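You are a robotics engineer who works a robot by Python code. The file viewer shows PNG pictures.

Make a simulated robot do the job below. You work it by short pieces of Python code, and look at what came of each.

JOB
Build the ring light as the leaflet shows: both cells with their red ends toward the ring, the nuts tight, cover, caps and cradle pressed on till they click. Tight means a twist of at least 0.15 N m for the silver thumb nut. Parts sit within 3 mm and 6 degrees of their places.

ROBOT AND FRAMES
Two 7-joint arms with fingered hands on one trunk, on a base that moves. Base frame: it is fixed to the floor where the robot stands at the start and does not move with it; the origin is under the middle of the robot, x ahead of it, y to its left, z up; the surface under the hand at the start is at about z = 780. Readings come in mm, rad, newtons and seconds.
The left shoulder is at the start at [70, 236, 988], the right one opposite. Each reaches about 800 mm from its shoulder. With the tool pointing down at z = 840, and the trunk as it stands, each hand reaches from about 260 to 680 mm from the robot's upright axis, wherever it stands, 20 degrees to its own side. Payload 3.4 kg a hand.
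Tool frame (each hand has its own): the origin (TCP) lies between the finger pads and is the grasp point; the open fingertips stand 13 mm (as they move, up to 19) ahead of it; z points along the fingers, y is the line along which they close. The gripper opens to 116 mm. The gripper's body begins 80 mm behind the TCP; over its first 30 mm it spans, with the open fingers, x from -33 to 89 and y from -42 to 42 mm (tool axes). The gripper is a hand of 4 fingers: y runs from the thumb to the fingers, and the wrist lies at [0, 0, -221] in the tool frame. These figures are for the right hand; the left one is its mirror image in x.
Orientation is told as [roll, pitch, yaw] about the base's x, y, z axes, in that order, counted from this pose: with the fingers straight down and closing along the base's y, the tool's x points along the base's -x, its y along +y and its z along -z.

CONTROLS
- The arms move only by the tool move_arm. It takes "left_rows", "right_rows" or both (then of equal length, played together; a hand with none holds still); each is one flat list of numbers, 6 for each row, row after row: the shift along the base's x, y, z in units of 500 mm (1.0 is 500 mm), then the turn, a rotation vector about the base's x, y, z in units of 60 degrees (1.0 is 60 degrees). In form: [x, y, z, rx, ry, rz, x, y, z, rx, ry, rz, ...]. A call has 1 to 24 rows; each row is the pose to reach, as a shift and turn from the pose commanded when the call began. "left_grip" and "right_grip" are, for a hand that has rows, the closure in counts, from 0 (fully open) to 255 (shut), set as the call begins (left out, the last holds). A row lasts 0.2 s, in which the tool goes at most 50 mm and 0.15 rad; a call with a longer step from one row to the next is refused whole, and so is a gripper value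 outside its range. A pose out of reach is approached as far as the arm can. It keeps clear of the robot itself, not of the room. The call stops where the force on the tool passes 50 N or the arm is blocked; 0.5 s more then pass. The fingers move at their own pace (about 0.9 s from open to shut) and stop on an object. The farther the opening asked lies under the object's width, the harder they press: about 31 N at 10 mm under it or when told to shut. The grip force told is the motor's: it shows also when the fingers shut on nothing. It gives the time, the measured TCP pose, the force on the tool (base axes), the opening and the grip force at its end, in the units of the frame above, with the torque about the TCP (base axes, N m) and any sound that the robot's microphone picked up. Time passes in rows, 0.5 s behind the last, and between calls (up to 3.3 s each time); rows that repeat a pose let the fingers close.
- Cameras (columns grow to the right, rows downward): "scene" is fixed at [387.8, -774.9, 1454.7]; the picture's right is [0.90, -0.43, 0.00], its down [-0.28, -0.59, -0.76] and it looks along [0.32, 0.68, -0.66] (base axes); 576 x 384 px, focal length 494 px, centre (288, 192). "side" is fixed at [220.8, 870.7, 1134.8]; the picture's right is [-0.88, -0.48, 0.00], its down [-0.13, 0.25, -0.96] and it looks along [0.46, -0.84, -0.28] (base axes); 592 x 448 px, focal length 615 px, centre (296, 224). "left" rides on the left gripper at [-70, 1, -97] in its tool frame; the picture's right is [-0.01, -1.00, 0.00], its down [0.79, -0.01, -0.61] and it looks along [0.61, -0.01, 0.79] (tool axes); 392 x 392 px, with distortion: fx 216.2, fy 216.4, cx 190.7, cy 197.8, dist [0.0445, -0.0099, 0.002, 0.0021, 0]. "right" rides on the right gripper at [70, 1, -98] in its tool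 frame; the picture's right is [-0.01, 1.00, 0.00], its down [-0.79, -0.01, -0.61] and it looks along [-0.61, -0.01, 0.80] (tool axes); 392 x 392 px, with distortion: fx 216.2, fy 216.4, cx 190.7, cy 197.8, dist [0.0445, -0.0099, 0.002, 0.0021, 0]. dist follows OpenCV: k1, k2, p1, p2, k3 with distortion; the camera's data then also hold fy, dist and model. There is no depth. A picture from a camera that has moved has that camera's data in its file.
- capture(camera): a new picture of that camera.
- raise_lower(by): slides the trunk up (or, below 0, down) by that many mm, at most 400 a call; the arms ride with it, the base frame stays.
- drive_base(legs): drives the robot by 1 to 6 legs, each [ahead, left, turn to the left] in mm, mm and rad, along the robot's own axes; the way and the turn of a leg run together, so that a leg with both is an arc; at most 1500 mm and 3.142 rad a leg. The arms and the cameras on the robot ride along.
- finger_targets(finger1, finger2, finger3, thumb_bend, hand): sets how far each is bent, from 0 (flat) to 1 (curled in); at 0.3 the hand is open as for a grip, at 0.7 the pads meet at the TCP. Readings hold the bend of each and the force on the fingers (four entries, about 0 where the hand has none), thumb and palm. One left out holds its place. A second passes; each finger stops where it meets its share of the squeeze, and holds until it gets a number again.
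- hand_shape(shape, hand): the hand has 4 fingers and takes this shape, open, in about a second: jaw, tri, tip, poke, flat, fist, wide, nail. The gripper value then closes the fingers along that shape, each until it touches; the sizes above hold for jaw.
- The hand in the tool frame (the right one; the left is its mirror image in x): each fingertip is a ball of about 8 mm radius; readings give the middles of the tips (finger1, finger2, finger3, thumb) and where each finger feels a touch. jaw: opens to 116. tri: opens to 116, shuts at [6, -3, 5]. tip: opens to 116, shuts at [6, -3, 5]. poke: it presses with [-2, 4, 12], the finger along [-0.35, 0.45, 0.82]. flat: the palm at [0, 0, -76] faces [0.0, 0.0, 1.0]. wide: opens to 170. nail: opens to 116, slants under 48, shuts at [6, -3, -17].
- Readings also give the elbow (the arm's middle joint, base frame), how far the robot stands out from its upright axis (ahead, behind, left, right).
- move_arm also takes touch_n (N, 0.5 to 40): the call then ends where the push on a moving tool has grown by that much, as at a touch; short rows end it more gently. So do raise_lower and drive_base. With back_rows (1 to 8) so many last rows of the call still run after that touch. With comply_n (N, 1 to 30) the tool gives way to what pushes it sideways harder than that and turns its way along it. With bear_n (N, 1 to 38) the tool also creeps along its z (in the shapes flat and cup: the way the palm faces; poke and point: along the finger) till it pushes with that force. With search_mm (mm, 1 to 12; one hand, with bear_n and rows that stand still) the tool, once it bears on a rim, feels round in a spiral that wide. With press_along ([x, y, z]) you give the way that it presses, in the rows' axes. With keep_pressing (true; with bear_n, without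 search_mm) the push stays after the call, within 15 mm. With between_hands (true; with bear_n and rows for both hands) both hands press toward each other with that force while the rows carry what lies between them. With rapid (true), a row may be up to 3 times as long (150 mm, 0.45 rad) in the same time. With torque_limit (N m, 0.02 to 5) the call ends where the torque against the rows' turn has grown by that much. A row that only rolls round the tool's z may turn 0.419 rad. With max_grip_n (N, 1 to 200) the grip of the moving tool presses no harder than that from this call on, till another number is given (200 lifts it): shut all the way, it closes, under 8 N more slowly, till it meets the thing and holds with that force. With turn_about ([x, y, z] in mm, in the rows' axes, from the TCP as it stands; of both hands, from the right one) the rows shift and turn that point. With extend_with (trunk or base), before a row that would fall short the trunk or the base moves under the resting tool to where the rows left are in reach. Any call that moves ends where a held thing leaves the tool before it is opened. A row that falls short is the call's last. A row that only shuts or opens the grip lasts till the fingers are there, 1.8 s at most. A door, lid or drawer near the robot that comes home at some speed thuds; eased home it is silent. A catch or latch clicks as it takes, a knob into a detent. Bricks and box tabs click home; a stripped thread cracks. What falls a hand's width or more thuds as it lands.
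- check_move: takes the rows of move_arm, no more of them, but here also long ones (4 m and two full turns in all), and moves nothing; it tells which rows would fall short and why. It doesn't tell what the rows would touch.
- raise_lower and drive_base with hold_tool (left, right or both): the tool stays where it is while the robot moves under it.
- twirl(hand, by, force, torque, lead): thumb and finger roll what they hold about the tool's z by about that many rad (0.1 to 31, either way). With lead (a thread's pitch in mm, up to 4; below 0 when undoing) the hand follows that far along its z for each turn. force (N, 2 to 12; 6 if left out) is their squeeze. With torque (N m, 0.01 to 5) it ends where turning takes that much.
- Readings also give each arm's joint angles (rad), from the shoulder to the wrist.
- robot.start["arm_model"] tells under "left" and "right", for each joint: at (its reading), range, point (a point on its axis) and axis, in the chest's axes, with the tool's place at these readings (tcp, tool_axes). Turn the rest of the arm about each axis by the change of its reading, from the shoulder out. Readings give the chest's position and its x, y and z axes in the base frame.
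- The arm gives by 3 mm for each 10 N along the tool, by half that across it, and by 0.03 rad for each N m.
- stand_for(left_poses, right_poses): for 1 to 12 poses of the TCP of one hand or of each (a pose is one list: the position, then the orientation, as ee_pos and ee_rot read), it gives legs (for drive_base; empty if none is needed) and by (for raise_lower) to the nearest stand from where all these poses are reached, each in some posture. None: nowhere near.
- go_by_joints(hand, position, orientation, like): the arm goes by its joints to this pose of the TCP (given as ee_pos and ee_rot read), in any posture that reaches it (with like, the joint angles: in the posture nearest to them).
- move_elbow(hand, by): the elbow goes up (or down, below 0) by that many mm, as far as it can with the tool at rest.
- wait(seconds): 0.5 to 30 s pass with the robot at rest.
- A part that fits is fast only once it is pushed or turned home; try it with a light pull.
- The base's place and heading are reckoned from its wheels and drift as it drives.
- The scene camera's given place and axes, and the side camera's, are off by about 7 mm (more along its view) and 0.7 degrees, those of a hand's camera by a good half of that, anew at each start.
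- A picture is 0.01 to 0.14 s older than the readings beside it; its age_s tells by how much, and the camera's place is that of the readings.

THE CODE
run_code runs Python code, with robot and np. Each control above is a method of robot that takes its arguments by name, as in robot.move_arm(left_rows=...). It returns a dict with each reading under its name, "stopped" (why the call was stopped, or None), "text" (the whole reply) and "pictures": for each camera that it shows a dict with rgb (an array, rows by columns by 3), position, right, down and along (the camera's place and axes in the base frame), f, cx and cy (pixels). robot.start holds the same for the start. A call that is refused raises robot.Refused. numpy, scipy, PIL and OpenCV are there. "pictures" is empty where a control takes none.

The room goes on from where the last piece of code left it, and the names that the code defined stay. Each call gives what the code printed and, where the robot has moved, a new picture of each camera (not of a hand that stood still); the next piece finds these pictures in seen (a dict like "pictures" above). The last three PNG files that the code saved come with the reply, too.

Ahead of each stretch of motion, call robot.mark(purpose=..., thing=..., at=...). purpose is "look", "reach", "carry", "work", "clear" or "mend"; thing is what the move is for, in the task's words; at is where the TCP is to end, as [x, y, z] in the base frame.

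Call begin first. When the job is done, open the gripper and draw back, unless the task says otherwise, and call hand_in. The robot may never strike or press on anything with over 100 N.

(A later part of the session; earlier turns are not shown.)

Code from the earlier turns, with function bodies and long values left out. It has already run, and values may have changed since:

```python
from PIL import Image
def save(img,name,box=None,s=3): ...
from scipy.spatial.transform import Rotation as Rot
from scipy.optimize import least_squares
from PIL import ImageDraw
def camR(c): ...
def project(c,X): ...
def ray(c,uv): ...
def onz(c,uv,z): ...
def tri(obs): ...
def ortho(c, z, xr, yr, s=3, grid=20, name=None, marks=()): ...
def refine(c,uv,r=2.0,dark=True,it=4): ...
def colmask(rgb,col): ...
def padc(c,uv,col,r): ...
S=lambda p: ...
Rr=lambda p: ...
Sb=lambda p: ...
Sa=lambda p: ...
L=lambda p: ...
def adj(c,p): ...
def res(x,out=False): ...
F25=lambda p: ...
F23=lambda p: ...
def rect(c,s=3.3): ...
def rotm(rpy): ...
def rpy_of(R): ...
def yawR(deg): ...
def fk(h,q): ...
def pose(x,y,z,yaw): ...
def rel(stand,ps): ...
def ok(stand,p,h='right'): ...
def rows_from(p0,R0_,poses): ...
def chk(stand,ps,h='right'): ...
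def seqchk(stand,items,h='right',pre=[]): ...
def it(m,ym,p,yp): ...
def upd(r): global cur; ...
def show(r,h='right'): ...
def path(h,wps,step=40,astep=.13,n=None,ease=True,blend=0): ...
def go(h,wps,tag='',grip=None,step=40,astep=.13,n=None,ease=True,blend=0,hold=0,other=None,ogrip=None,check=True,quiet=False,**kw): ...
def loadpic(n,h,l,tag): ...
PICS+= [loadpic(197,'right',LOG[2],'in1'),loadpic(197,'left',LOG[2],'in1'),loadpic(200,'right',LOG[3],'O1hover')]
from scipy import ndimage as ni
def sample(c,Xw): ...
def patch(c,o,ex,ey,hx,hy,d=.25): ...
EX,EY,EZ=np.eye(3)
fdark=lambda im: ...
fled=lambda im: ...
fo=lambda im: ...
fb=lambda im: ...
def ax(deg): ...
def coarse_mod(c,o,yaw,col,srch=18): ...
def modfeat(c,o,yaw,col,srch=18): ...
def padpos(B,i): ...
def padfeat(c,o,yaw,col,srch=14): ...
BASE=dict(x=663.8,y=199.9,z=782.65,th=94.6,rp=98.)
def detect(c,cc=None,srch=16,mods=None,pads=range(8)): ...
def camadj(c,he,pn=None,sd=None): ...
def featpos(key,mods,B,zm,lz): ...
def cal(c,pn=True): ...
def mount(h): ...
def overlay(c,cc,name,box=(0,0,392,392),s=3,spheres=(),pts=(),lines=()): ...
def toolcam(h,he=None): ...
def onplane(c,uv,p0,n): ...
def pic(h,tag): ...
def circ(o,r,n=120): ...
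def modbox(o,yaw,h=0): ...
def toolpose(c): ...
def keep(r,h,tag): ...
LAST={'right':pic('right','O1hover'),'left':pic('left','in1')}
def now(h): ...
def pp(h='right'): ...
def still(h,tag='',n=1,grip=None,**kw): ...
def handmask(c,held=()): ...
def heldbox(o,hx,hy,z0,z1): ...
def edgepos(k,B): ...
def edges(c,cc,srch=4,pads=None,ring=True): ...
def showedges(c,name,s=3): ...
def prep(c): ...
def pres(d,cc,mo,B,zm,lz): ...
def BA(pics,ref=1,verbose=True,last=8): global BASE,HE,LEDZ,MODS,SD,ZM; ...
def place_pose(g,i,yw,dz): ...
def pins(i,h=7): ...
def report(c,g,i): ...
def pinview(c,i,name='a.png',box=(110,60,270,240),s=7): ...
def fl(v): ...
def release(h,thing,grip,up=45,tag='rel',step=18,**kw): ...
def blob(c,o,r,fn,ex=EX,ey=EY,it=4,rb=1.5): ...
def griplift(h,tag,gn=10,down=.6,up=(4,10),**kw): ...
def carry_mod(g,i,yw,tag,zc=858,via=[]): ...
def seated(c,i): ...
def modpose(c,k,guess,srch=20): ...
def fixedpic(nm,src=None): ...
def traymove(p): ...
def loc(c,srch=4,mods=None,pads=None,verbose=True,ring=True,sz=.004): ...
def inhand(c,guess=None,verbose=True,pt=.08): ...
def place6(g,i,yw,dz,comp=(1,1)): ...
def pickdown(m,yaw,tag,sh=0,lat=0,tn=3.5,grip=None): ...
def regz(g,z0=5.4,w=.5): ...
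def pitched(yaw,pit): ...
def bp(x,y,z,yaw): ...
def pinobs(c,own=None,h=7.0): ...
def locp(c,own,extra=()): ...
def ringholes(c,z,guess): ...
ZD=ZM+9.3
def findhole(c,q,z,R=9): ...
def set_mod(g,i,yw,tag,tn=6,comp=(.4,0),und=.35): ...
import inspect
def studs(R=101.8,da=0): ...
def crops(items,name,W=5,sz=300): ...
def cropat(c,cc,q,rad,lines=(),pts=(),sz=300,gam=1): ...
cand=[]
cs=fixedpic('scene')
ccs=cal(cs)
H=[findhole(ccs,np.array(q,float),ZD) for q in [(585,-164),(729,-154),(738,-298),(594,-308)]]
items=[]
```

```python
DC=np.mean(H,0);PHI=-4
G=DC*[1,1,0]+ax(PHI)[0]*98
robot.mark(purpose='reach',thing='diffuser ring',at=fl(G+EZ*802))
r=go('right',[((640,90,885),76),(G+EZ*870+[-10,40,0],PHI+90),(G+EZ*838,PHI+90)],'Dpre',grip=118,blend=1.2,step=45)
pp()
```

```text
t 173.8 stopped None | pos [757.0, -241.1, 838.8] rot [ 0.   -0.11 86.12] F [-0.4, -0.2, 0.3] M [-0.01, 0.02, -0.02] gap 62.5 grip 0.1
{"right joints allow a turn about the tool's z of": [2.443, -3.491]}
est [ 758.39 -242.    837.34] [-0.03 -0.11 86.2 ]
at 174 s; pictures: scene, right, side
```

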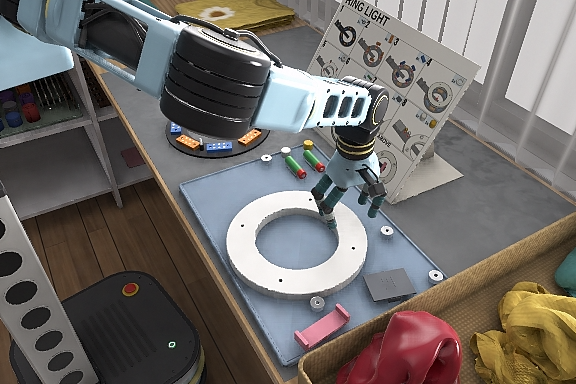

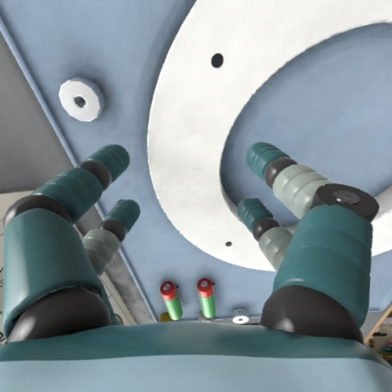

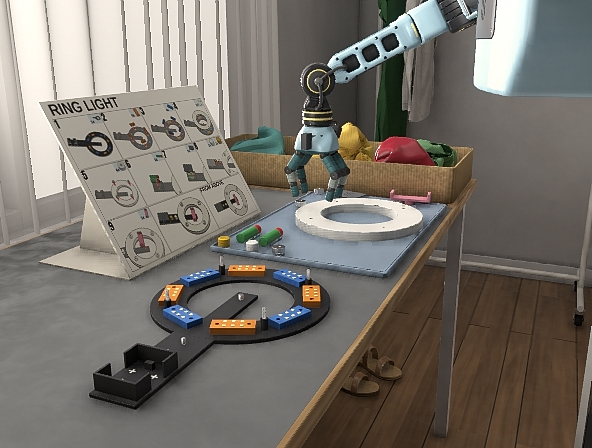

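```python
def gray_at(c,uv):
    g=np.asarray(c['rgb']).astype(np.float32).mean(2)
    return ni.map_coordinates(g,[uv[...,1],uv[...,0]],order=3,mode='nearest')
DP=dict(ro=125.,ri=75.,h=17.,rh=102.,hr=3.5)
def dpts(P,Rm,loc_): return P+np.asarray(loc_)@Rm.T
def dcurves(P,Rm,cam):
    """silhouette samples of the diffuser: local point, local outward (to background) normal"""
    cl=Rm.T@(cam['position']-P);out=[]
    for a in np.radians(np.arange(0,360,2.5)):
        e=np.array([np.cos(a),np.sin(a),0])
        # outer
        q=e*DP['ro'];s=(cl-q)@e
        out.append(('o',q if s<0 else q-EZ*DP['h'],e))
        q=e*DP['ri'];s=(cl-q)@(-e)
        out.append(('i',q if s<0 else q-EZ*DP['h'],-e))
        if s>0: out.append(('it',q,-e))
    for k in range(4):
        o=DP['rh']*np.array([np.cos(k*np.pi/2),np.sin(k*np.pi/2),0])
        for a in np.radians(np.arange(0,360,30)):
            e=np.array([np.cos(a),np.sin(a),0]);out.append(('h%d'%k,o+e*DP['hr'],-e))
    return out
def dedges(c,cam,P,Rm,srch,mask=None,kinds=None,minc=25):
    ob=[];g=np.asarray(c['rgb']).astype(np.float32).mean(2);Hh,Ww=g.shape
    for k,q,n in dcurves(P,Rm,cam):
        if kinds is not None and not any(k==x or (x=='h' and k[0]=='h') for x in kinds):continue
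        X=P+Rm@q
        if (X-cam['position'])@cam['along']<20:continue
        u=project(cam,X)
        if not(6<u[0]<Ww-7 and 6<u[1]<Hh-7):continue
        t=np.cross(EZ,n);ut=project(cam,X+Rm@t*.3)-u;un=project(cam,X+Rm@n*.3)-u
        nn=np.array([ut[1],-ut[0]]);nn/=np.linalg.norm(nn);nn*=np.sign(nn@un)
        sr=srch if k[0]!='h' else min(srch,2.5)
        s=np.arange(-sr-2,sr+2.01,.25);pts=u+s[:,None]*nn
        if mask is not None and mask[np.clip(pts[:,1].astype(int),0,Hh-1),np.clip(pts[:,0].astype(int),0,Ww-1)].any():continue
        v=ni.map_coordinates(g,[pts[:,1],pts[:,0]],order=3,mode='nearest');d=-ni.gaussian_filter1d(v,2,order=1)
        j=8+d[8:-8].argmax()
        if j<=8 or j>=len(s)-9:continue
        hi=v[j-8];lo=v[j+8]
        if hi-lo<minc or hi<140:continue
        dj=.5*(d[j-1]-d[j+1])/(d[j-1]-2*d[j]+d[j+1])
        ob.append((k,q,u+nn*(s[j]+.25*dj),nn))
    return ob
def dres(ob,cam,P,Rm,bias):
    if not ob:return np.zeros(0)
    Q=np.array([o[1] for o in ob]);U=np.array([o[2] for o in ob]);N=np.array([o[3] for o in ob])
    return ((project(cam,P+Q@Rm.T)-U)*N).sum(1)+bias
def dfit(views,P,Rm,sig=(5,5,5,.05,.05,.05),srchs=(5,2.5,1.5),kinds=('o','i','h'),verbose=True):
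    x=np.zeros(6+len(views));sig=np.array(sig,float)
    pose=lambda x:(P+x[:3],Rot.from_rotvec(x[3:6]).as_matrix()@Rm)
    for sr in srchs:
        obs=[dedges(c,cam,*pose(x),sr,m,kinds) for c,cam,m in views]
        f=lambda x:np.r_[np.concatenate([dres(ob,v[1],*pose(x),x[6+j])/.4 for j,(ob,v) in enumerate(zip(obs,views))]),x[:6]/sig,(x[6:]-.1)/.2]
        s=least_squares(f,x,loss='soft_l1',x_scale=[1,1,1,.01,.01,.01]+[.5]*len(views));x=s.x
    if verbose:
        for j,(ob,v) in enumerate(zip(obs,views)):
            r=dres(ob,v[1],*pose(x),x[6+j]);ks=np.array([o[0] for o in ob]);print({k:(int((ks==k).sum()),round(r[ks==k].mean(),2),round(r[ks==k].std(),2)) for k in sorted(set(ks))},'bias %.2f'%x[6+j])
        C=np.linalg.inv(s.jac.T@s.jac);print('sd',(np.sqrt(np.diag(C))[:6]*[1,1,1,57.3,57.3,57.3]).round(2))
    return (*pose(x),obs)
def dshow(c,cam,P,Rm,name,box=(0,0,392,392),s=3,obs=None,extra=()):
    Ls=[dpts(P,Rm,circ([0,0,z],r)) for r,z in((DP['ro'],0),(DP['ri'],0),(DP['ri'],-DP['h']))]+[dpts(P,Rm,circ(DP['rh']*np.array([np.cos(k*np.pi/2),np.sin(k*np.pi/2),0]),DP['hr'],24)) for k in range(4)]
    L2=[]
    for l in Ls:
        ok=((l-cam['position'])@cam['along'])/np.linalg.norm(l-cam['position'],axis=1)>.55
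        lab,n=ni.label(ok);L2+=[l[lab==j+1] for j in range(n) if (lab==j+1).sum()>1]
    im=overlay(c,cam,None,box,s,lines=L2+list(extra))
    if obs:
        d=ImageDraw.Draw(im)
        for o in obs:
            u,v=(o[2]+.5-box[:2])*s;d.ellipse([u-1.5,v-1.5,u+1.5,v+1.5],fill=(255,0,0))
    im.save(name)
Rz=lambda d:Rot.from_euler('z',d,degrees=True).as_matrix()
c=LAST['right'];cc=cal(c)
P,Rm,obs=dfit([(c,cc,handmask(c))],DC.copy(),Rz(48.7),sig=(5,5,1,.005,.005,.05))
print(P,Rot.from_matrix(Rm).as_euler('xyz',degrees=True))
dshow(c,cc,P,Rm,'a.png',obs=obs[0])
```

```text
{np.str_('h0'): (12, np.float64(-0.36), np.float64(0.5)), np.str_('h3'): (12, np.float64(-0.56), np.float64(0.28)), np.str_('i'): (48, np.float64(0.09), np.float64(0.31)), np.str_('o'): (48, np.float64(0.06), np.float64(0.15))} bias 0.22
sd [0.05 0.07 0.21 0.09 0.12 0.07]
[ 661.59 -233.49  804.18] [ 0.18 -0.16 48.88]
at 174 s; pictures: a.png
```

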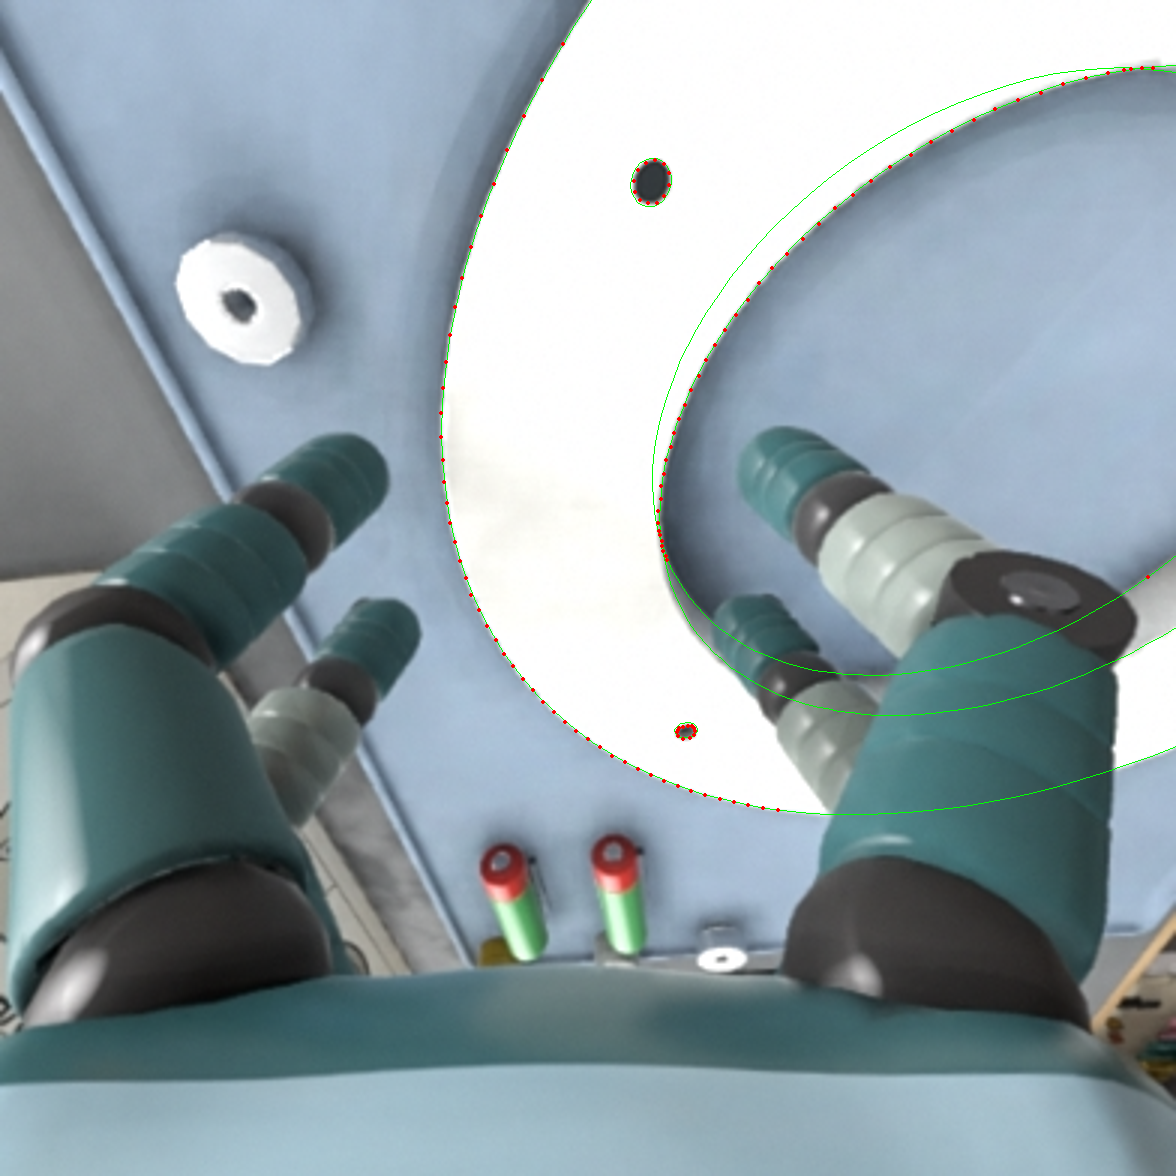

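```python
DC=P.copy();DR0=Rm.copy()
G=DC*[1,1,0]+ax(PHI)[0]*97.9
robot.mark(purpose='reach',thing='diffuser ring',at=fl(G+EZ*802))
r=go('right',[(G+EZ*820,PHI+90),(G+EZ*802,PHI+90)],'Ddown',step=12)
pp()
c=LAST['right'];cc=cal(c)
P,Rm,obs=dfit([(c,cc,handmask(c))],DC.copy(),DR0,sig=(5,5,1,.005,.005,.05))
p,R=now('right');print('ring in tool',R.T@(P-p),P)
dshow(c,cc,P,Rm,'a.png',obs=obs[0])
```

```text
Traceback (most recent call last):
  File "code12", line 13, in path
    p0,Ra=now(h);Ps=[p0];Rs=[Ra]
          ~~~^^^
  File "code23", line 20, in now
    def now(h): return toolpose(LAST[h])
                       ~~~~~~~~^^^^^^^^^
  File "code23", line 14, in toolpose
    cc=cal(c);tc=toolcam(c['hand']);R=camR(cc).T@camR(tc);return cc['position']-R@tc['position'],R
                 ~~~~~~~^^^^^^^^^^^
  File "code21", line 10, in toolcam
    else:d=dict(P[h])
                ~^^^
IndexError: only integers, slices (`:`), ellipsis (`...`), numpy.newaxis (`None`) and integer or boolean arrays are valid indices
at 174 s; pictures: none, as the robot has not moved
```

```python
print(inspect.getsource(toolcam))
import types
names=set()
for k,v in list(globals().items()):
    if isinstance(v,types.FunctionType) and v.__globals__ is globals():
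        def walk(co):
            for n in co.co_names: names.add(n)
            for cst in co.co_consts:
                if isinstance(cst,types.CodeType):walk(cst)
        walk(v.__code__)
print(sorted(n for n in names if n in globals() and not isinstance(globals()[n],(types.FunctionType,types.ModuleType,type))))
```

```text
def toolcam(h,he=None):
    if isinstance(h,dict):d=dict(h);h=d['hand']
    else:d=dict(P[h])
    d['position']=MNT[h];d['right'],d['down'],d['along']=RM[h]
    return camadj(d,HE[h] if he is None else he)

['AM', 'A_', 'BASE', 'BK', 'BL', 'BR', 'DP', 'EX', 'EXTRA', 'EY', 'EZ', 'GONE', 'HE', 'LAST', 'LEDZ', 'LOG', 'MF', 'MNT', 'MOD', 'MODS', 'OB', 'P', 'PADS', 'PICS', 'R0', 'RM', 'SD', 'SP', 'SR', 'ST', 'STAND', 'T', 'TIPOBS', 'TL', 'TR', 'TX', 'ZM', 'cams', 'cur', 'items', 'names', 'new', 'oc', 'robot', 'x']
at 174 s; pictures: none, as the robot has not moved
```

```python
P=robot.start['pictures']
pp();print(toolcam('right')['position'],toolcam('right')['cx'],cal(LAST['right'])['cx'],toolcam('right')['f'],cal(LAST['right'])['f'])
r=go('right',[(G+EZ*820,PHI+90),(G+EZ*802,PHI+90)],'Ddown',step=12)
pp()
c=LAST['right'];cc=cal(c)
Pd,Rd,obs=dfit([(c,cc,handmask(c))],DC.copy(),DR0,sig=(5,5,1,.005,.005,.05))
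p,R=now('right');print('ring in tool',R.T@(Pd-p),Pd)
dshow(c,cc,Pd,Rd,'a.png',obs=obs[0])
```

```text
est [ 758.39 -242.    837.34] [-0.03 -0.11 86.2 ]
[  72.7     1.91 -100.98] 190.7 190.7 216.2 216.2
t 175.0 stopped None | pos [759.2, -238.9, 805.3] rot [ 0.   -0.11 86.12] F [-0.3, 0.4, 0.3] M [0.01, 0.0, 0.02] gap 62.5 grip 0.1
{"right joints allow a turn about the tool's z of": [2.443, -3.491]}
est [ 759.72 -240.16  804.15] [-0.02  0.04 86.3 ]
{np.str_('h0'): (12, np.float64(-0.39), np.float64(0.47)), np.str_('h3'): (5, np.float64(-0.11), np.float64(0.59)), np.str_('i'): (27, np.float64(0.02), np.float64(0.33)), np.str_('o'): (42, np.float64(0.05), np.float64(0.18))} bias 0.07
sd [0.06 0.09 0.28 0.08 0.18 0.08]
ring in tool [ 0.79 99.3  -1.11] [ 660.58 -234.53  805.23]
at 175 s; pictures: scene, right, side, a.png
```

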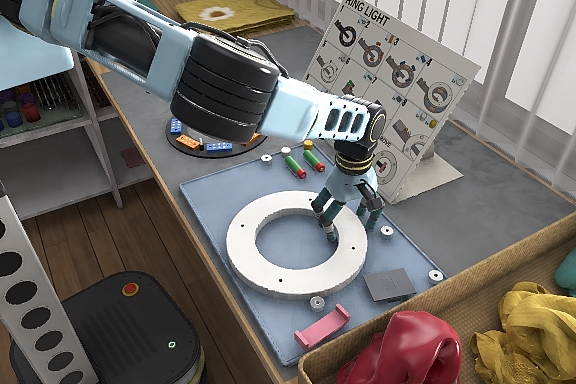

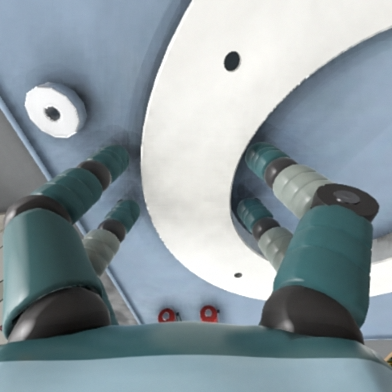

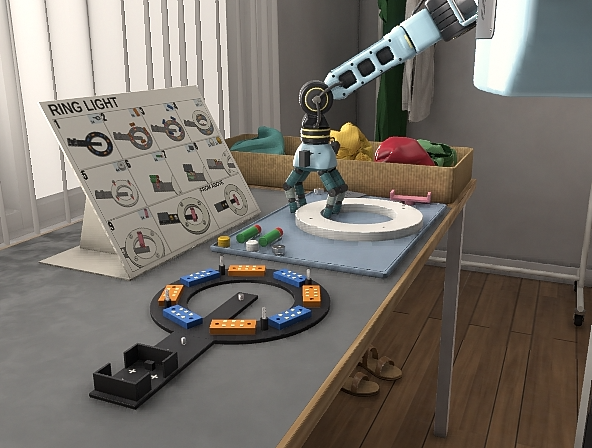

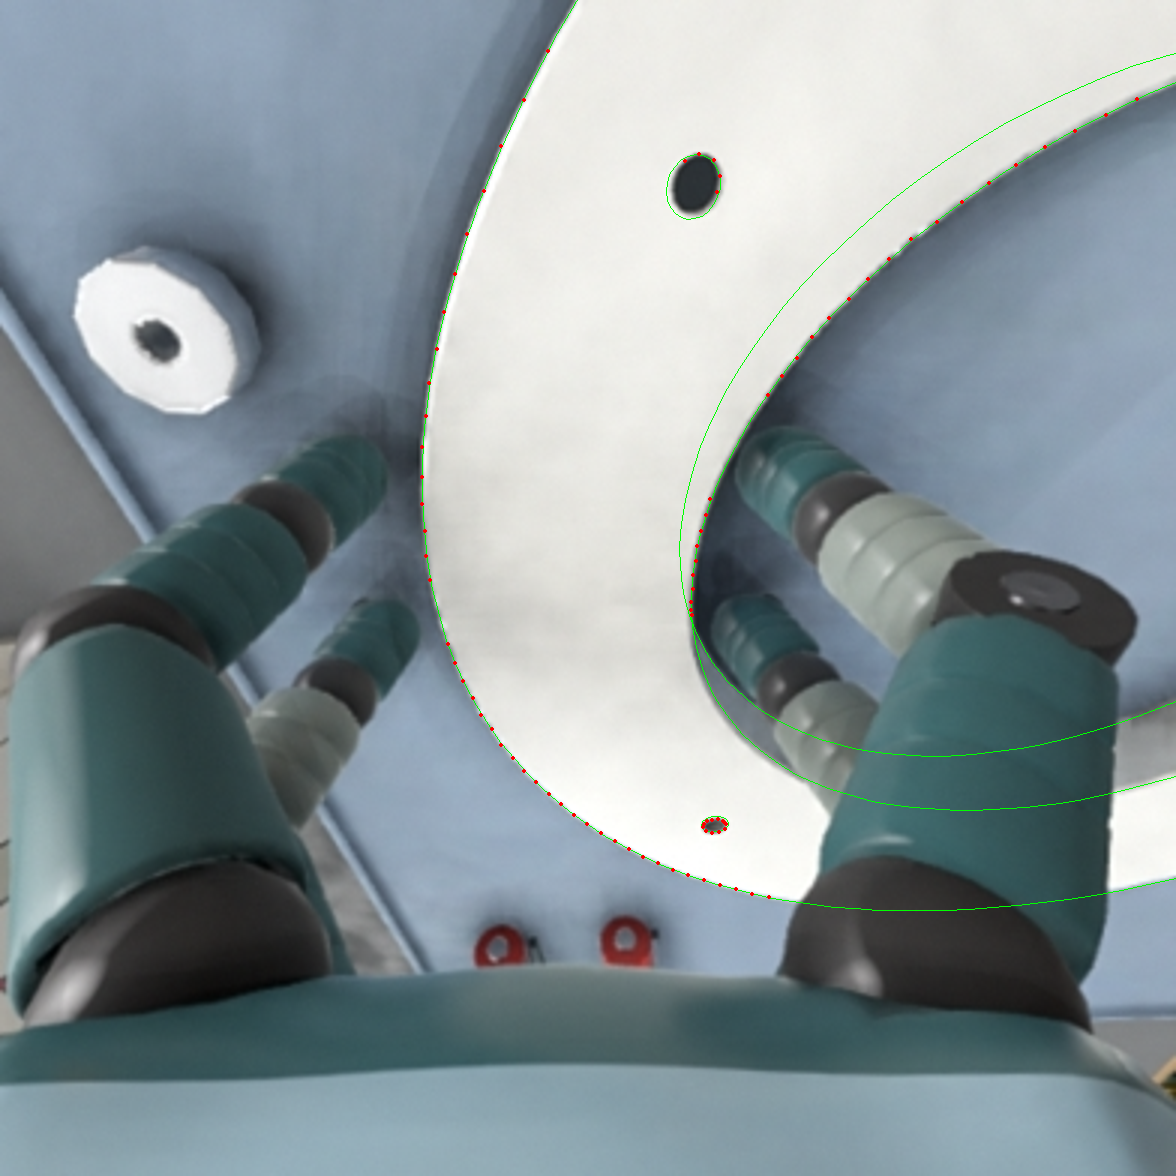

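```python
DP.update(hr=3.3,t=2.)
def dcurves(Pq,Rm,cam):
    cl=Rm.T@(cam['position']-Pq);out=[]
    for a in np.radians(np.arange(0,360,2.5)):
        e=np.array([np.cos(a),np.sin(a),0])
        q=e*DP['ro'];s=(cl-q)@e
        out.append(('o',q if s<0 else q-EZ*DP['h'],e))
        q=e*DP['ri'];s=(cl-q)@(-e)
        out.append(('i',q if s<0 else q-EZ*DP['h'],-e)) if s<0 else out.append(('ib',q-EZ*DP['h'],-e))
        if s>0: out.append(('it',q,-e))
    for k in range(4):
        o=DP['rh']*np.array([np.cos(k*np.pi/2),np.sin(k*np.pi/2),0])
        for a in np.radians(np.arange(0,360,22.5)):
            e=np.array([np.cos(a),np.sin(a),0]);q=o+e*DP['hr'];s=(cl-q)@(-e)
            if s<0: out.append(('h%d'%k,q,-e))
            else: out.append(('w%d'%k,q-EZ*DP['t'],-e))
    return out
p,R=now('right');q=p+R[:,1]*1.2-EZ*1.6
robot.mark(purpose='carry',thing='diffuser ring',at=fl(q+EZ*25))
ps=[(q,R)]*4+[(q+EZ*u,R) for u in (4,12,25,25)]
r=upd(robot.move_arm(right_rows=rows_from(p,R,ps),right_grip=255,max_grip_n=28));keep(r,'right','Dlift');show(r,'right');print(r['right_fingertips'],r.get('right_touch'),r['right_finger forces'])
c=LAST['right'];cc=cal(c);p,R=now('right')
Pd,Rd,obs=dfit([(c,cc,handmask(c))],p+R@[0.8,98,-2.7],Rd,sig=(5,5,10,.1,.1,.05),srchs=(10,5,2.5,1.5))
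print('ring in tool',R.T@(Pd-p),Pd,Rot.from_matrix(Rd).as_euler('xyz',degrees=True),np.degrees(Rd[:,2]))
dshow(c,cc,Pd,Rd,'a.png',obs=obs[0])
```

```text
t 177.0 stopped None | pos [758.1, -238.6, 826.7] rot [-0.23 -0.23 86.06] F [0.4, -0.2, -0.7] M [-0.01, -0.18, -0.02] gap 44.4 grip 27.8
[[18.8, 30.6, 5.1], [-19.3, 31.8, 4.2], [-19.0, -28.7, 5.1], [19.1, -28.4, 3.9]] [[20.2, 25.6, 4.8], [-20.3, 27.2, 4.8], [-17.8, -24.6, 3.9], [17.2, -24.2, 4.4]] [27.7, 25.5, 24.0, 0.0, 28.1, 0.0]
{np.str_('h0'): (8, np.float64(-0.47), np.float64(0.39)), np.str_('h3'): (2, np.float64(0.21), np.float64(0.91)), np.str_('i'): (20, np.float64(0.08), np.float64(0.32)), np.str_('o'): (34, np.float64(0.07), np.float64(0.18))} bias -0.15
sd [0.09 0.14 0.51 0.1  0.21 0.16]
ring in tool [-0.26 98.9  -2.25] [ 660.61 -231.9   827.12] [-1.11 -0.66 48.98] [-1.27  0.23 57.28]
at 177 s; pictures: scene, right, side, a.png
```

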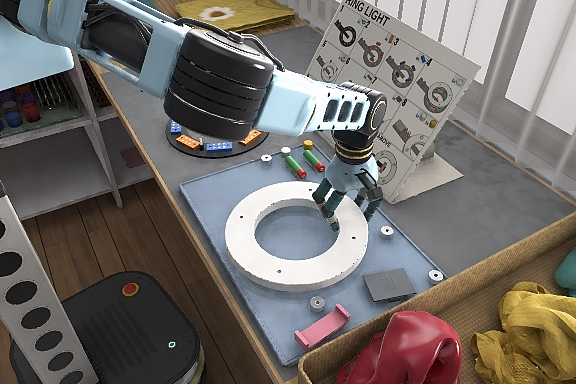

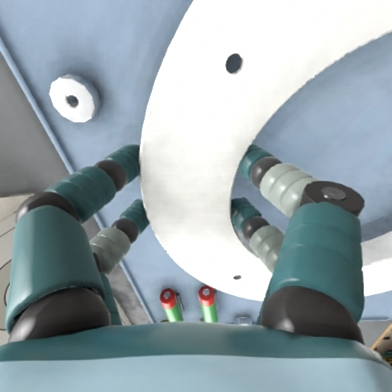

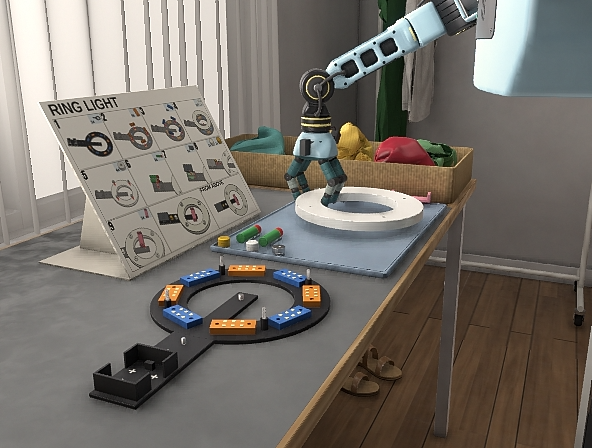

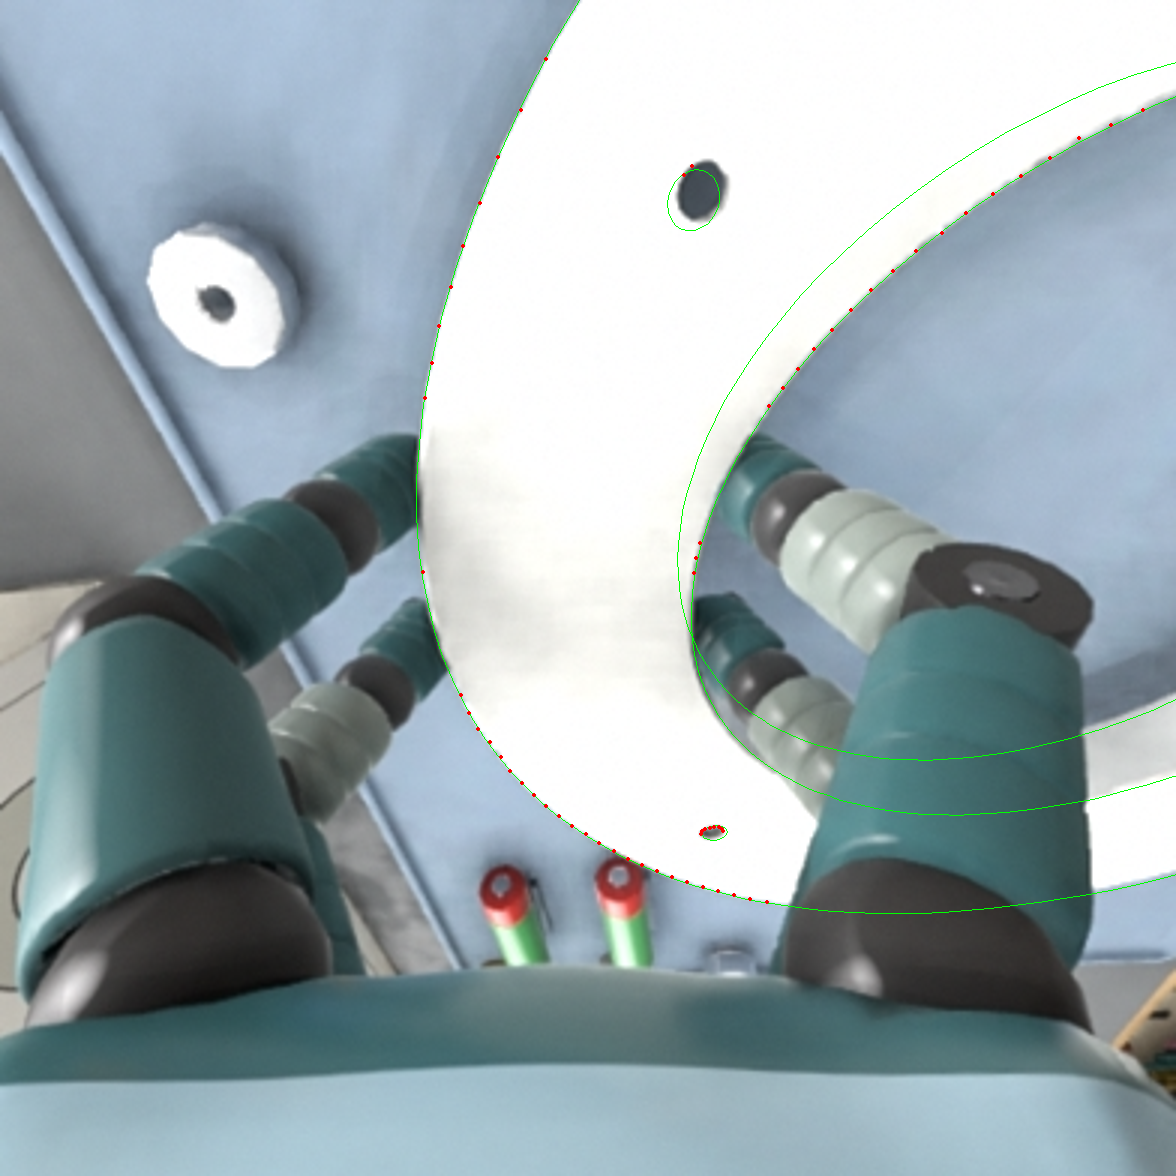

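```python
def holeobs(c,cam,Pq,Rm,ks=(0,1,2,3),mask=None,sr=5):
    out=[];g=np.asarray(c['rgb']).astype(np.float32).min(2)
    for k in ks:
        o=DP['rh']*np.array([np.cos(k*np.pi/2),np.sin(k*np.pi/2),0]);X=Pq+Rm@o
        d=X-cam['position'];
        if d@cam['along']/np.linalg.norm(d)<.6:continue
        u=project(cam,X)
        if not(10<u[0]<g.shape[1]-10 and 10<u[1]<g.shape[0]-10):continue
        if mask is not None and mask[int(u[1]),int(u[0])]:continue
        ex,ey=Rm[:,0],Rm[:,1];Y=X.copy();ok=True
        for it in range(5):
            rr=3.3+(sr if it==0 else 2.5)
            a=np.arange(-rr-1.5,rr+1.51,.15);A,B=np.meshgrid(a,a);uv=project(cam,Y+A[...,None]*ex+B[...,None]*ey)
            v=ni.map_coordinates(g,[uv[...,1],uv[...,0]],order=3,mode='nearest');D=np.hypot(A,B)
            bg=np.median(v[(D>rr)&(D<rr+1.5)]);lo=np.percentile(v[D<rr],4)
            if bg-lo<25:ok=False;break
            w=np.clip(((bg-v)/(bg-lo)-.3)/.4,0,1)*(D<rr)
            Y=Y+ex*(w*A).sum()/w.sum()+ey*(w*B).sum()/w.sum()
        if ok: out.append((k,o-EZ*1.0,project(cam,Y),2*np.sqrt(w.sum()*.0225/np.pi)))
    return out
def dfit(views,Pq,Rm,sig=(5,5,5,.05,.05,.05),srchs=(5,2.5,1.5),kinds=('o','i'),verbose=True,holes=True):
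    x=np.zeros(6+len(views));sig=np.array(sig,float)
    pose=lambda x:(Pq+x[:3],Rot.from_rotvec(x[3:6]).as_matrix()@Rm)
    for sr in srchs:
        obs=[dedges(c,cam,*pose(x),sr,m,kinds) for c,cam,m in views]
        hos=[holeobs(c,cam,*pose(x),mask=m) if holes else [] for c,cam,m in views]
        def hres(x):
            p_,R_=pose(x);return np.concatenate([np.zeros(0)]+[(project(v[1],p_+R_@h[1])-h[2])/.2 for ho,v in zip(hos,views) for h in ho])
        f=lambda x:np.r_[np.concatenate([dres(ob,v[1],*pose(x),x[6+j])/.5 for j,(ob,v) in enumerate(zip(obs,views))]),hres(x),x[:6]/sig,(x[6:]-.1)/.2]
        s=least_squares(f,x,loss='soft_l1',x_scale=[1,1,1,.01,.01,.01]+[.5]*len(views));x=s.x
    if verbose:
        for j,(ob,v) in enumerate(zip(obs,views)):
            r=dres(ob,v[1],*pose(x),x[6+j]);ks=np.array([o[0] for o in ob]);print({str(k):(int((ks==k).sum()),round(float(r[ks==k].mean()),2),round(float(r[ks==k].std()),2)) for k in sorted(set(ks))},'bias %.2f'%x[6+j],[(h[0],round(float(h[3]),1)) for h in hos[j]])
        print('holes',(hres(x)*.2).round(2))
        C=np.linalg.inv(s.jac.T@s.jac);print('sd',(np.sqrt(np.diag(C))[:6]*[1,1,1,57.3,57.3,57.3]).round(2))
    return (*pose(x),obs)
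def dinfo(Pq,Rm): print('ring',Pq,'yaw %.2f'%np.degrees(np.arctan2(Rm[1,0],Rm[0,0])),'normal tilt',np.degrees(Rm[:2,2]))
for c in PICS[-3:]:
    cc=cal(c);p,R=toolpose(c)
    a,b,obs=dfit([(c,cc,handmask(c))],(DC.copy() if c['tag']!='Dlift' else Pd),DR0 if c['tag']!='Dlift' else Rd,sig=(5,5,10,.1,.1,.05))
    print(c['tag'],'in tool',R.T@(a-p));dinfo(a,b)
Pd,Rd=a,b
dshow(c,cc,Pd,Rd,'a.png',obs=obs[0])
cs=fixedpic('scene');cd=fixedpic('side')
for nm,cx in(('scene',cs),('side',cd)):
    a,b,ob=dfit([(cx,cal(cx),None)],Pd,Rd,sig=(3,3,3,.05,.05,.05),srchs=(2.5,1.5),holes=nm=='scene');dinfo(a,b)
    dshow(cx,cal(cx),a,b,'b.png' if nm=='scene' else 'c.png',box=(210,165,390,305) if nm=='scene' else (280,160,440,250),s=6,obs=ob[0])
```

```text
{'i': (40, 0.03, 0.27), 'o': (48, 0.0, 0.16)} bias -0.09 [(0, 5.8), (3, 6.2)]
holes [-0.16 -1.07 -0.33 -0.02]
sd [0.07 0.1  0.59 0.14 0.28 0.07]
Dpre in tool [-1.94 97.15 32.41]
ring [ 661.6  -233.56  804.87] yaw 48.86 normal tilt [ 0.01 -0.05]
{'i': (26, 0.08, 0.36), 'o': (42, 0.0, 0.19)} bias -0.38 [(0, 6.1), (3, 6.2)]
holes [-0.04 -1.28 -0.53 -0.09]
sd [0.06 0.12 0.55 0.11 0.25 0.07]
Ddown in tool [ 0.99 99.3  -1.8 ]
ring [ 660.56 -234.73  805.92] yaw 49.01 normal tilt [0.16 0.06]
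{'i': (16, 0.07, 0.24), 'o': (31, 0.0, 0.17)} bias -1.16 [(0, 5.4), (3, 6.1)]
holes [-0.05 -0.29 -0.73 -0.11]
sd [0.08 0.12 0.55 0.12 0.26 0.07]
Dlift in tool [ 0.1  98.85 -3.57]
ring [ 660.64 -232.27  828.44] yaw 48.45 normal tilt [-1.45  0.47]
{'i': (66, -0.0, 0.24), 'o': (99, 0.02, 0.24)} bias -0.05 [(0, 5.5), (1, 5.5), (2, 6.0), (3, 5.4)]
holes [0.16 0.77 0.18 0.64 0.18 0.61 0.14 0.85]
sd [0.35 0.63 0.84 0.13 0.15 0.21]
ring [ 660.57 -232.47  827.04] yaw 48.39 normal tilt [-1.51  0.41]
{'i': (59, -0.02, 0.17), 'o': (109, -0.0, 0.2)} bias 0.17 []
holes []
sd [0.82 1.85 0.56 0.12 0.09 2.87]
ring [ 660.59 -233.74  826.37] yaw 48.27 normal tilt [-1.71  0.61]
at 177 s; pictures: a.png, b.png, c.png
```

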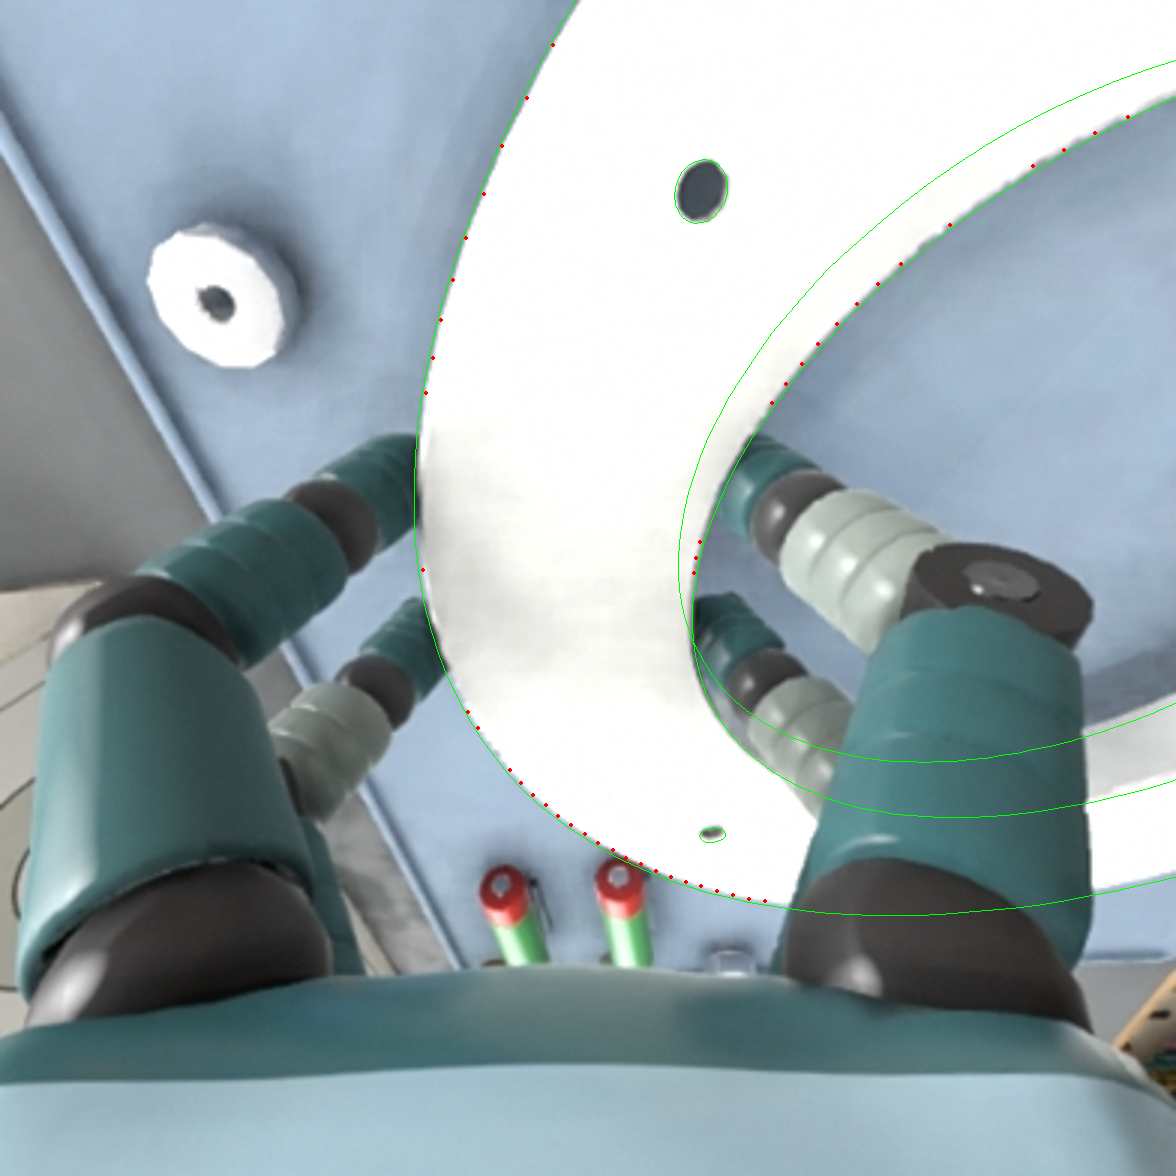

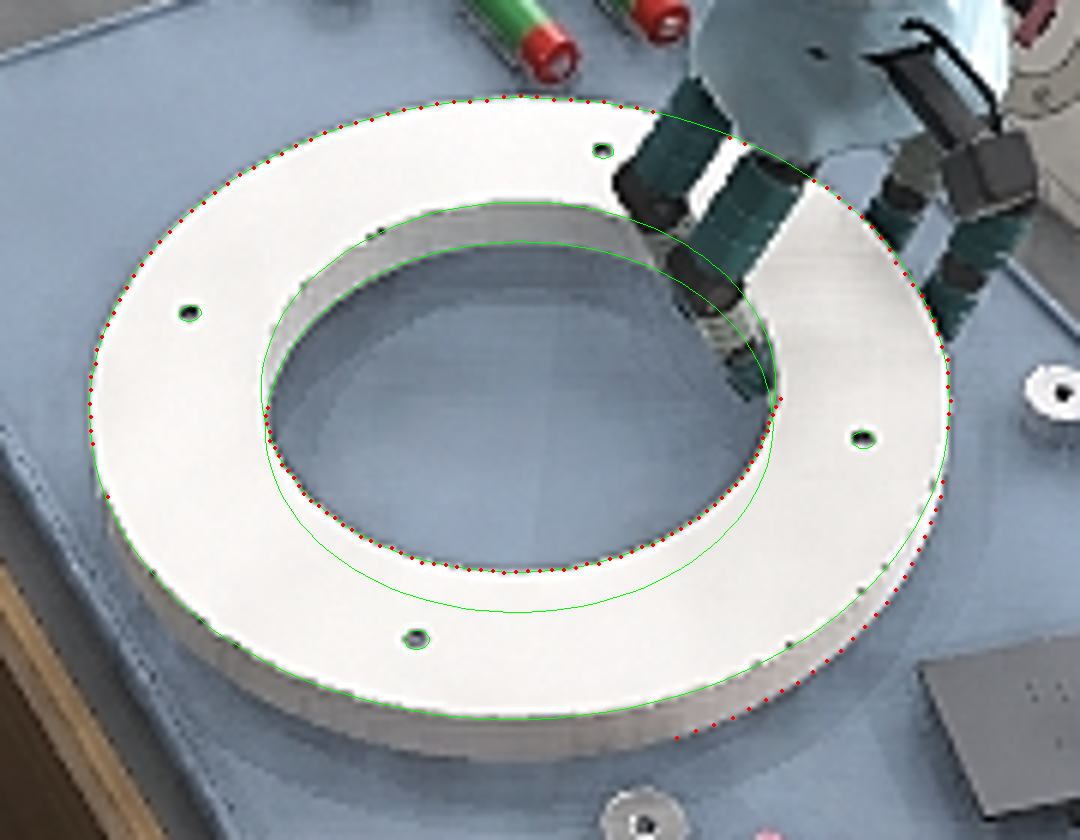

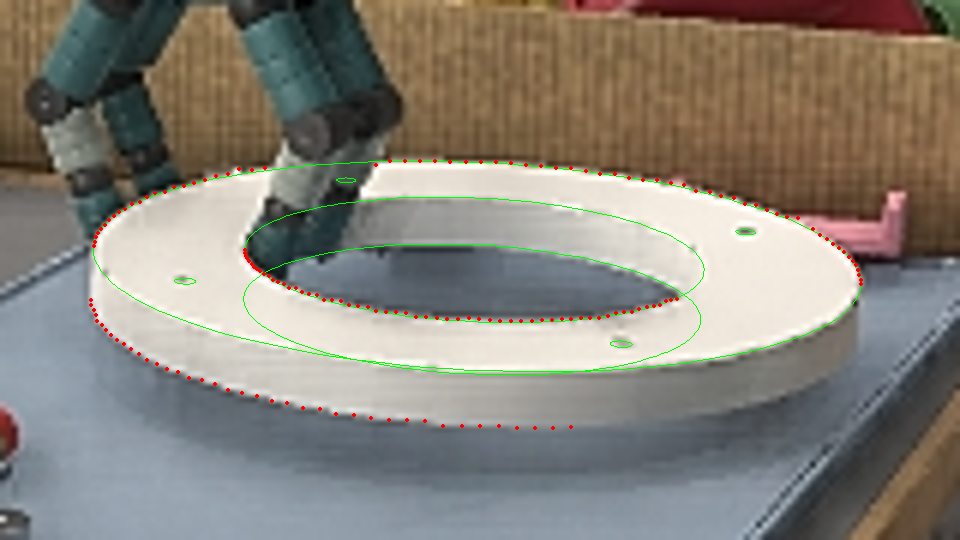

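```python
DP['rh']=101.8
def fromtilt(yaw,tx,ty):
    n=np.array([np.radians(tx),np.radians(ty),1.]);n/=np.linalg.norm(n);a=np.cross(EZ,n);return Rot.from_rotvec(a/np.linalg.norm(a)*np.arcsin(np.linalg.norm(a)) if np.linalg.norm(a)>0 else a).as_matrix()@Rz(yaw)
p,R=now('right')
Din=(R.T@(np.array([660.6,-232.3,827.4])-p),R.T@fromtilt(48.47,-1.5,.45))
def dtool(z,dx=0,dy=0,dyaw=0,tilt=(0,0),Din_=None):
    a,b=Din if Din_ is None else Din_
    Rt=fromtilt(BASE['th']-45+dyaw,*tilt)@b.T
    return np.array([BASE['x']+dx,BASE['y']+dy,z])-Rt@a,Rt
tp,tR=dtool(822)
robot.mark(purpose='carry',thing='diffuser ring',at=fl(tp))
r=go('right',[(p+[0,25,30],None),(tp+[0,-30,36],tR),(tp+EZ*30,tR),(tp+EZ*12,tR),(tp,tR)],'Dover',step=36,blend=.6,hold=1)
pp()
```

```text
t 181.2 stopped None | pos [760.5, 188.0, 817.3] rot [ 1.55 -0.46 86.69] F [1.5, 0.0, -1.4] M [0.01, -0.13, 0.01] gap 44.4 grip 28.0
{'right_touch': [[20.4, 26.0, 5.2], [-20.1, 26.9, 4.3], [-18.1, -24.7, 4.4], [17.7, -24.5, 4.3]], "right joints allow a turn about the tool's z of": [1.745, -4.189]}
est [762.12 187.91 815.85] [ 1.67 -0.35 86.76]
at 181 s; pictures: scene, right, side
```

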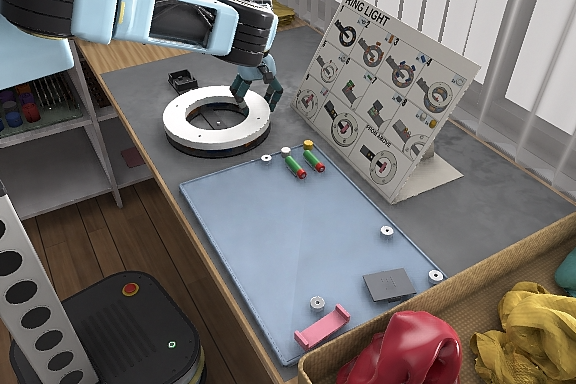

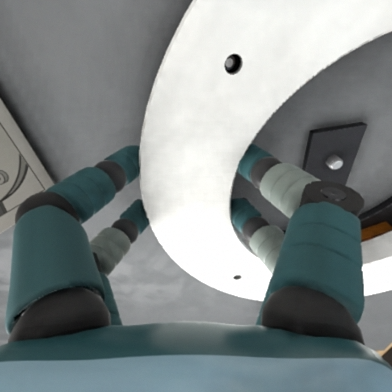

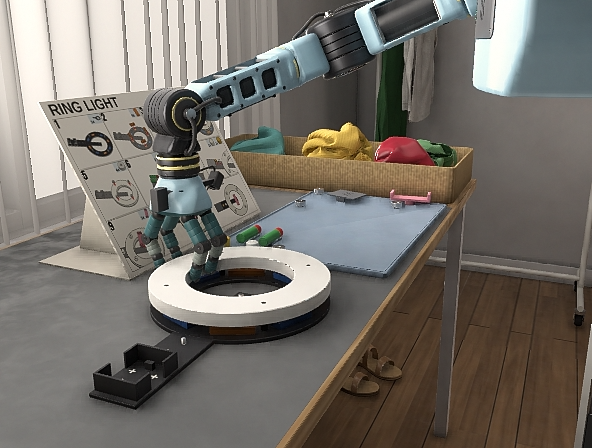

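```python
c=LAST['right'];cc=cal(c);p,R=now('right')
P0=p+R@Din[0];R0d=R@Din[1];dinfo(P0,R0d)
a,b,obs=dfit([(c,cc,handmask(c))],P0,R0d,sig=(2,2,1,.005,.005,.01),holes=False);dinfo(a,b)
cs=fixedpic('scene');cd=fixedpic('side')
for nm,cx in(('scene',cs),('side',cd)):
    a2,b2,ob=dfit([(cx,cal(cx),None)],P0,R0d,sig=(3,3,3,.05,.05,.05),srchs=(2.5,1.5),holes=nm=='scene');dinfo(a2,b2)
C0=np.array([BASE['x'],BASE['y'],BASE['z']])
items=[]
q=studs(101.8)[3]
hc=lambda Pq,Rm,k,z:dpts(Pq,Rm,circ(np.r_[DP['rh']*np.array([np.cos(k*np.pi/2),np.sin(k*np.pi/2)]),z],DP['hr'],24))
items.append((cropat(c,cc,q+EZ*32,8,[circ(q+EZ*30,2.5,20),hc(P0,R0d,3,0),hc(P0,R0d,3,-2)],sz=500),'near'))
items.append((cropat(c,cc,q+EZ*32,8,[],sz=500),'near'))
items.append((cropat(c,cc,C0+EZ*5,25,[circ(C0,3.5,20),circ(C0+EZ*10,3.5,20)],sz=500,gam=.7),'post'))
for i in (78,63,55,49,37,28,71,16):
    c2=PICS[i];uv=project(cal(c2),C0)
    if 10<uv[0]<380 and 10<uv[1]<320:items.append((cropat(c2,cal(c2),C0+EZ*5,25,[circ(C0,3.5,20),circ(C0+EZ*10,3.5,20)],sz=500,gam=.7),c2['tag']))
crops(items[:9],'a.png',3,500)
```

```text
ring [663.5  193.32 821.27] yaw 49.08 normal tilt [0.46 0.12]
{'i': (21, 0.03, 0.26), 'o': (34, 0.01, 0.15)} bias 0.02 []
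holes []
sd [0.09 0.16 0.43 0.09 0.18 0.57]
ring [663.53 193.66 820.33] yaw 49.08 normal tilt [ 0.47 -0.04]
{'i': (67, -0.0, 0.18), 'o': (101, 0.02, 0.32)} bias 0.07 [(0, 4.9), (1, 6.2), (2, 5.8), (3, 6.1)]
holes [ 0.06 -0.57  0.21  0.4   0.15  0.55 -0.25  0.69]
sd [0.46 1.44 0.98 0.13 0.14 0.23]
ring [663.1  193.53 820.08] yaw 49.01 normal tilt [0.32 0.01]
{'i': (67, -0.01, 0.24), 'o': (93, 0.01, 0.23)} bias 0.21 []
holes []
sd [0.54 0.78 0.42 0.07 0.07 2.86]
ring [663.42 192.83 820.12] yaw 49.09 normal tilt [0.14 0.2 ]
at 181 s; pictures: a.png
```

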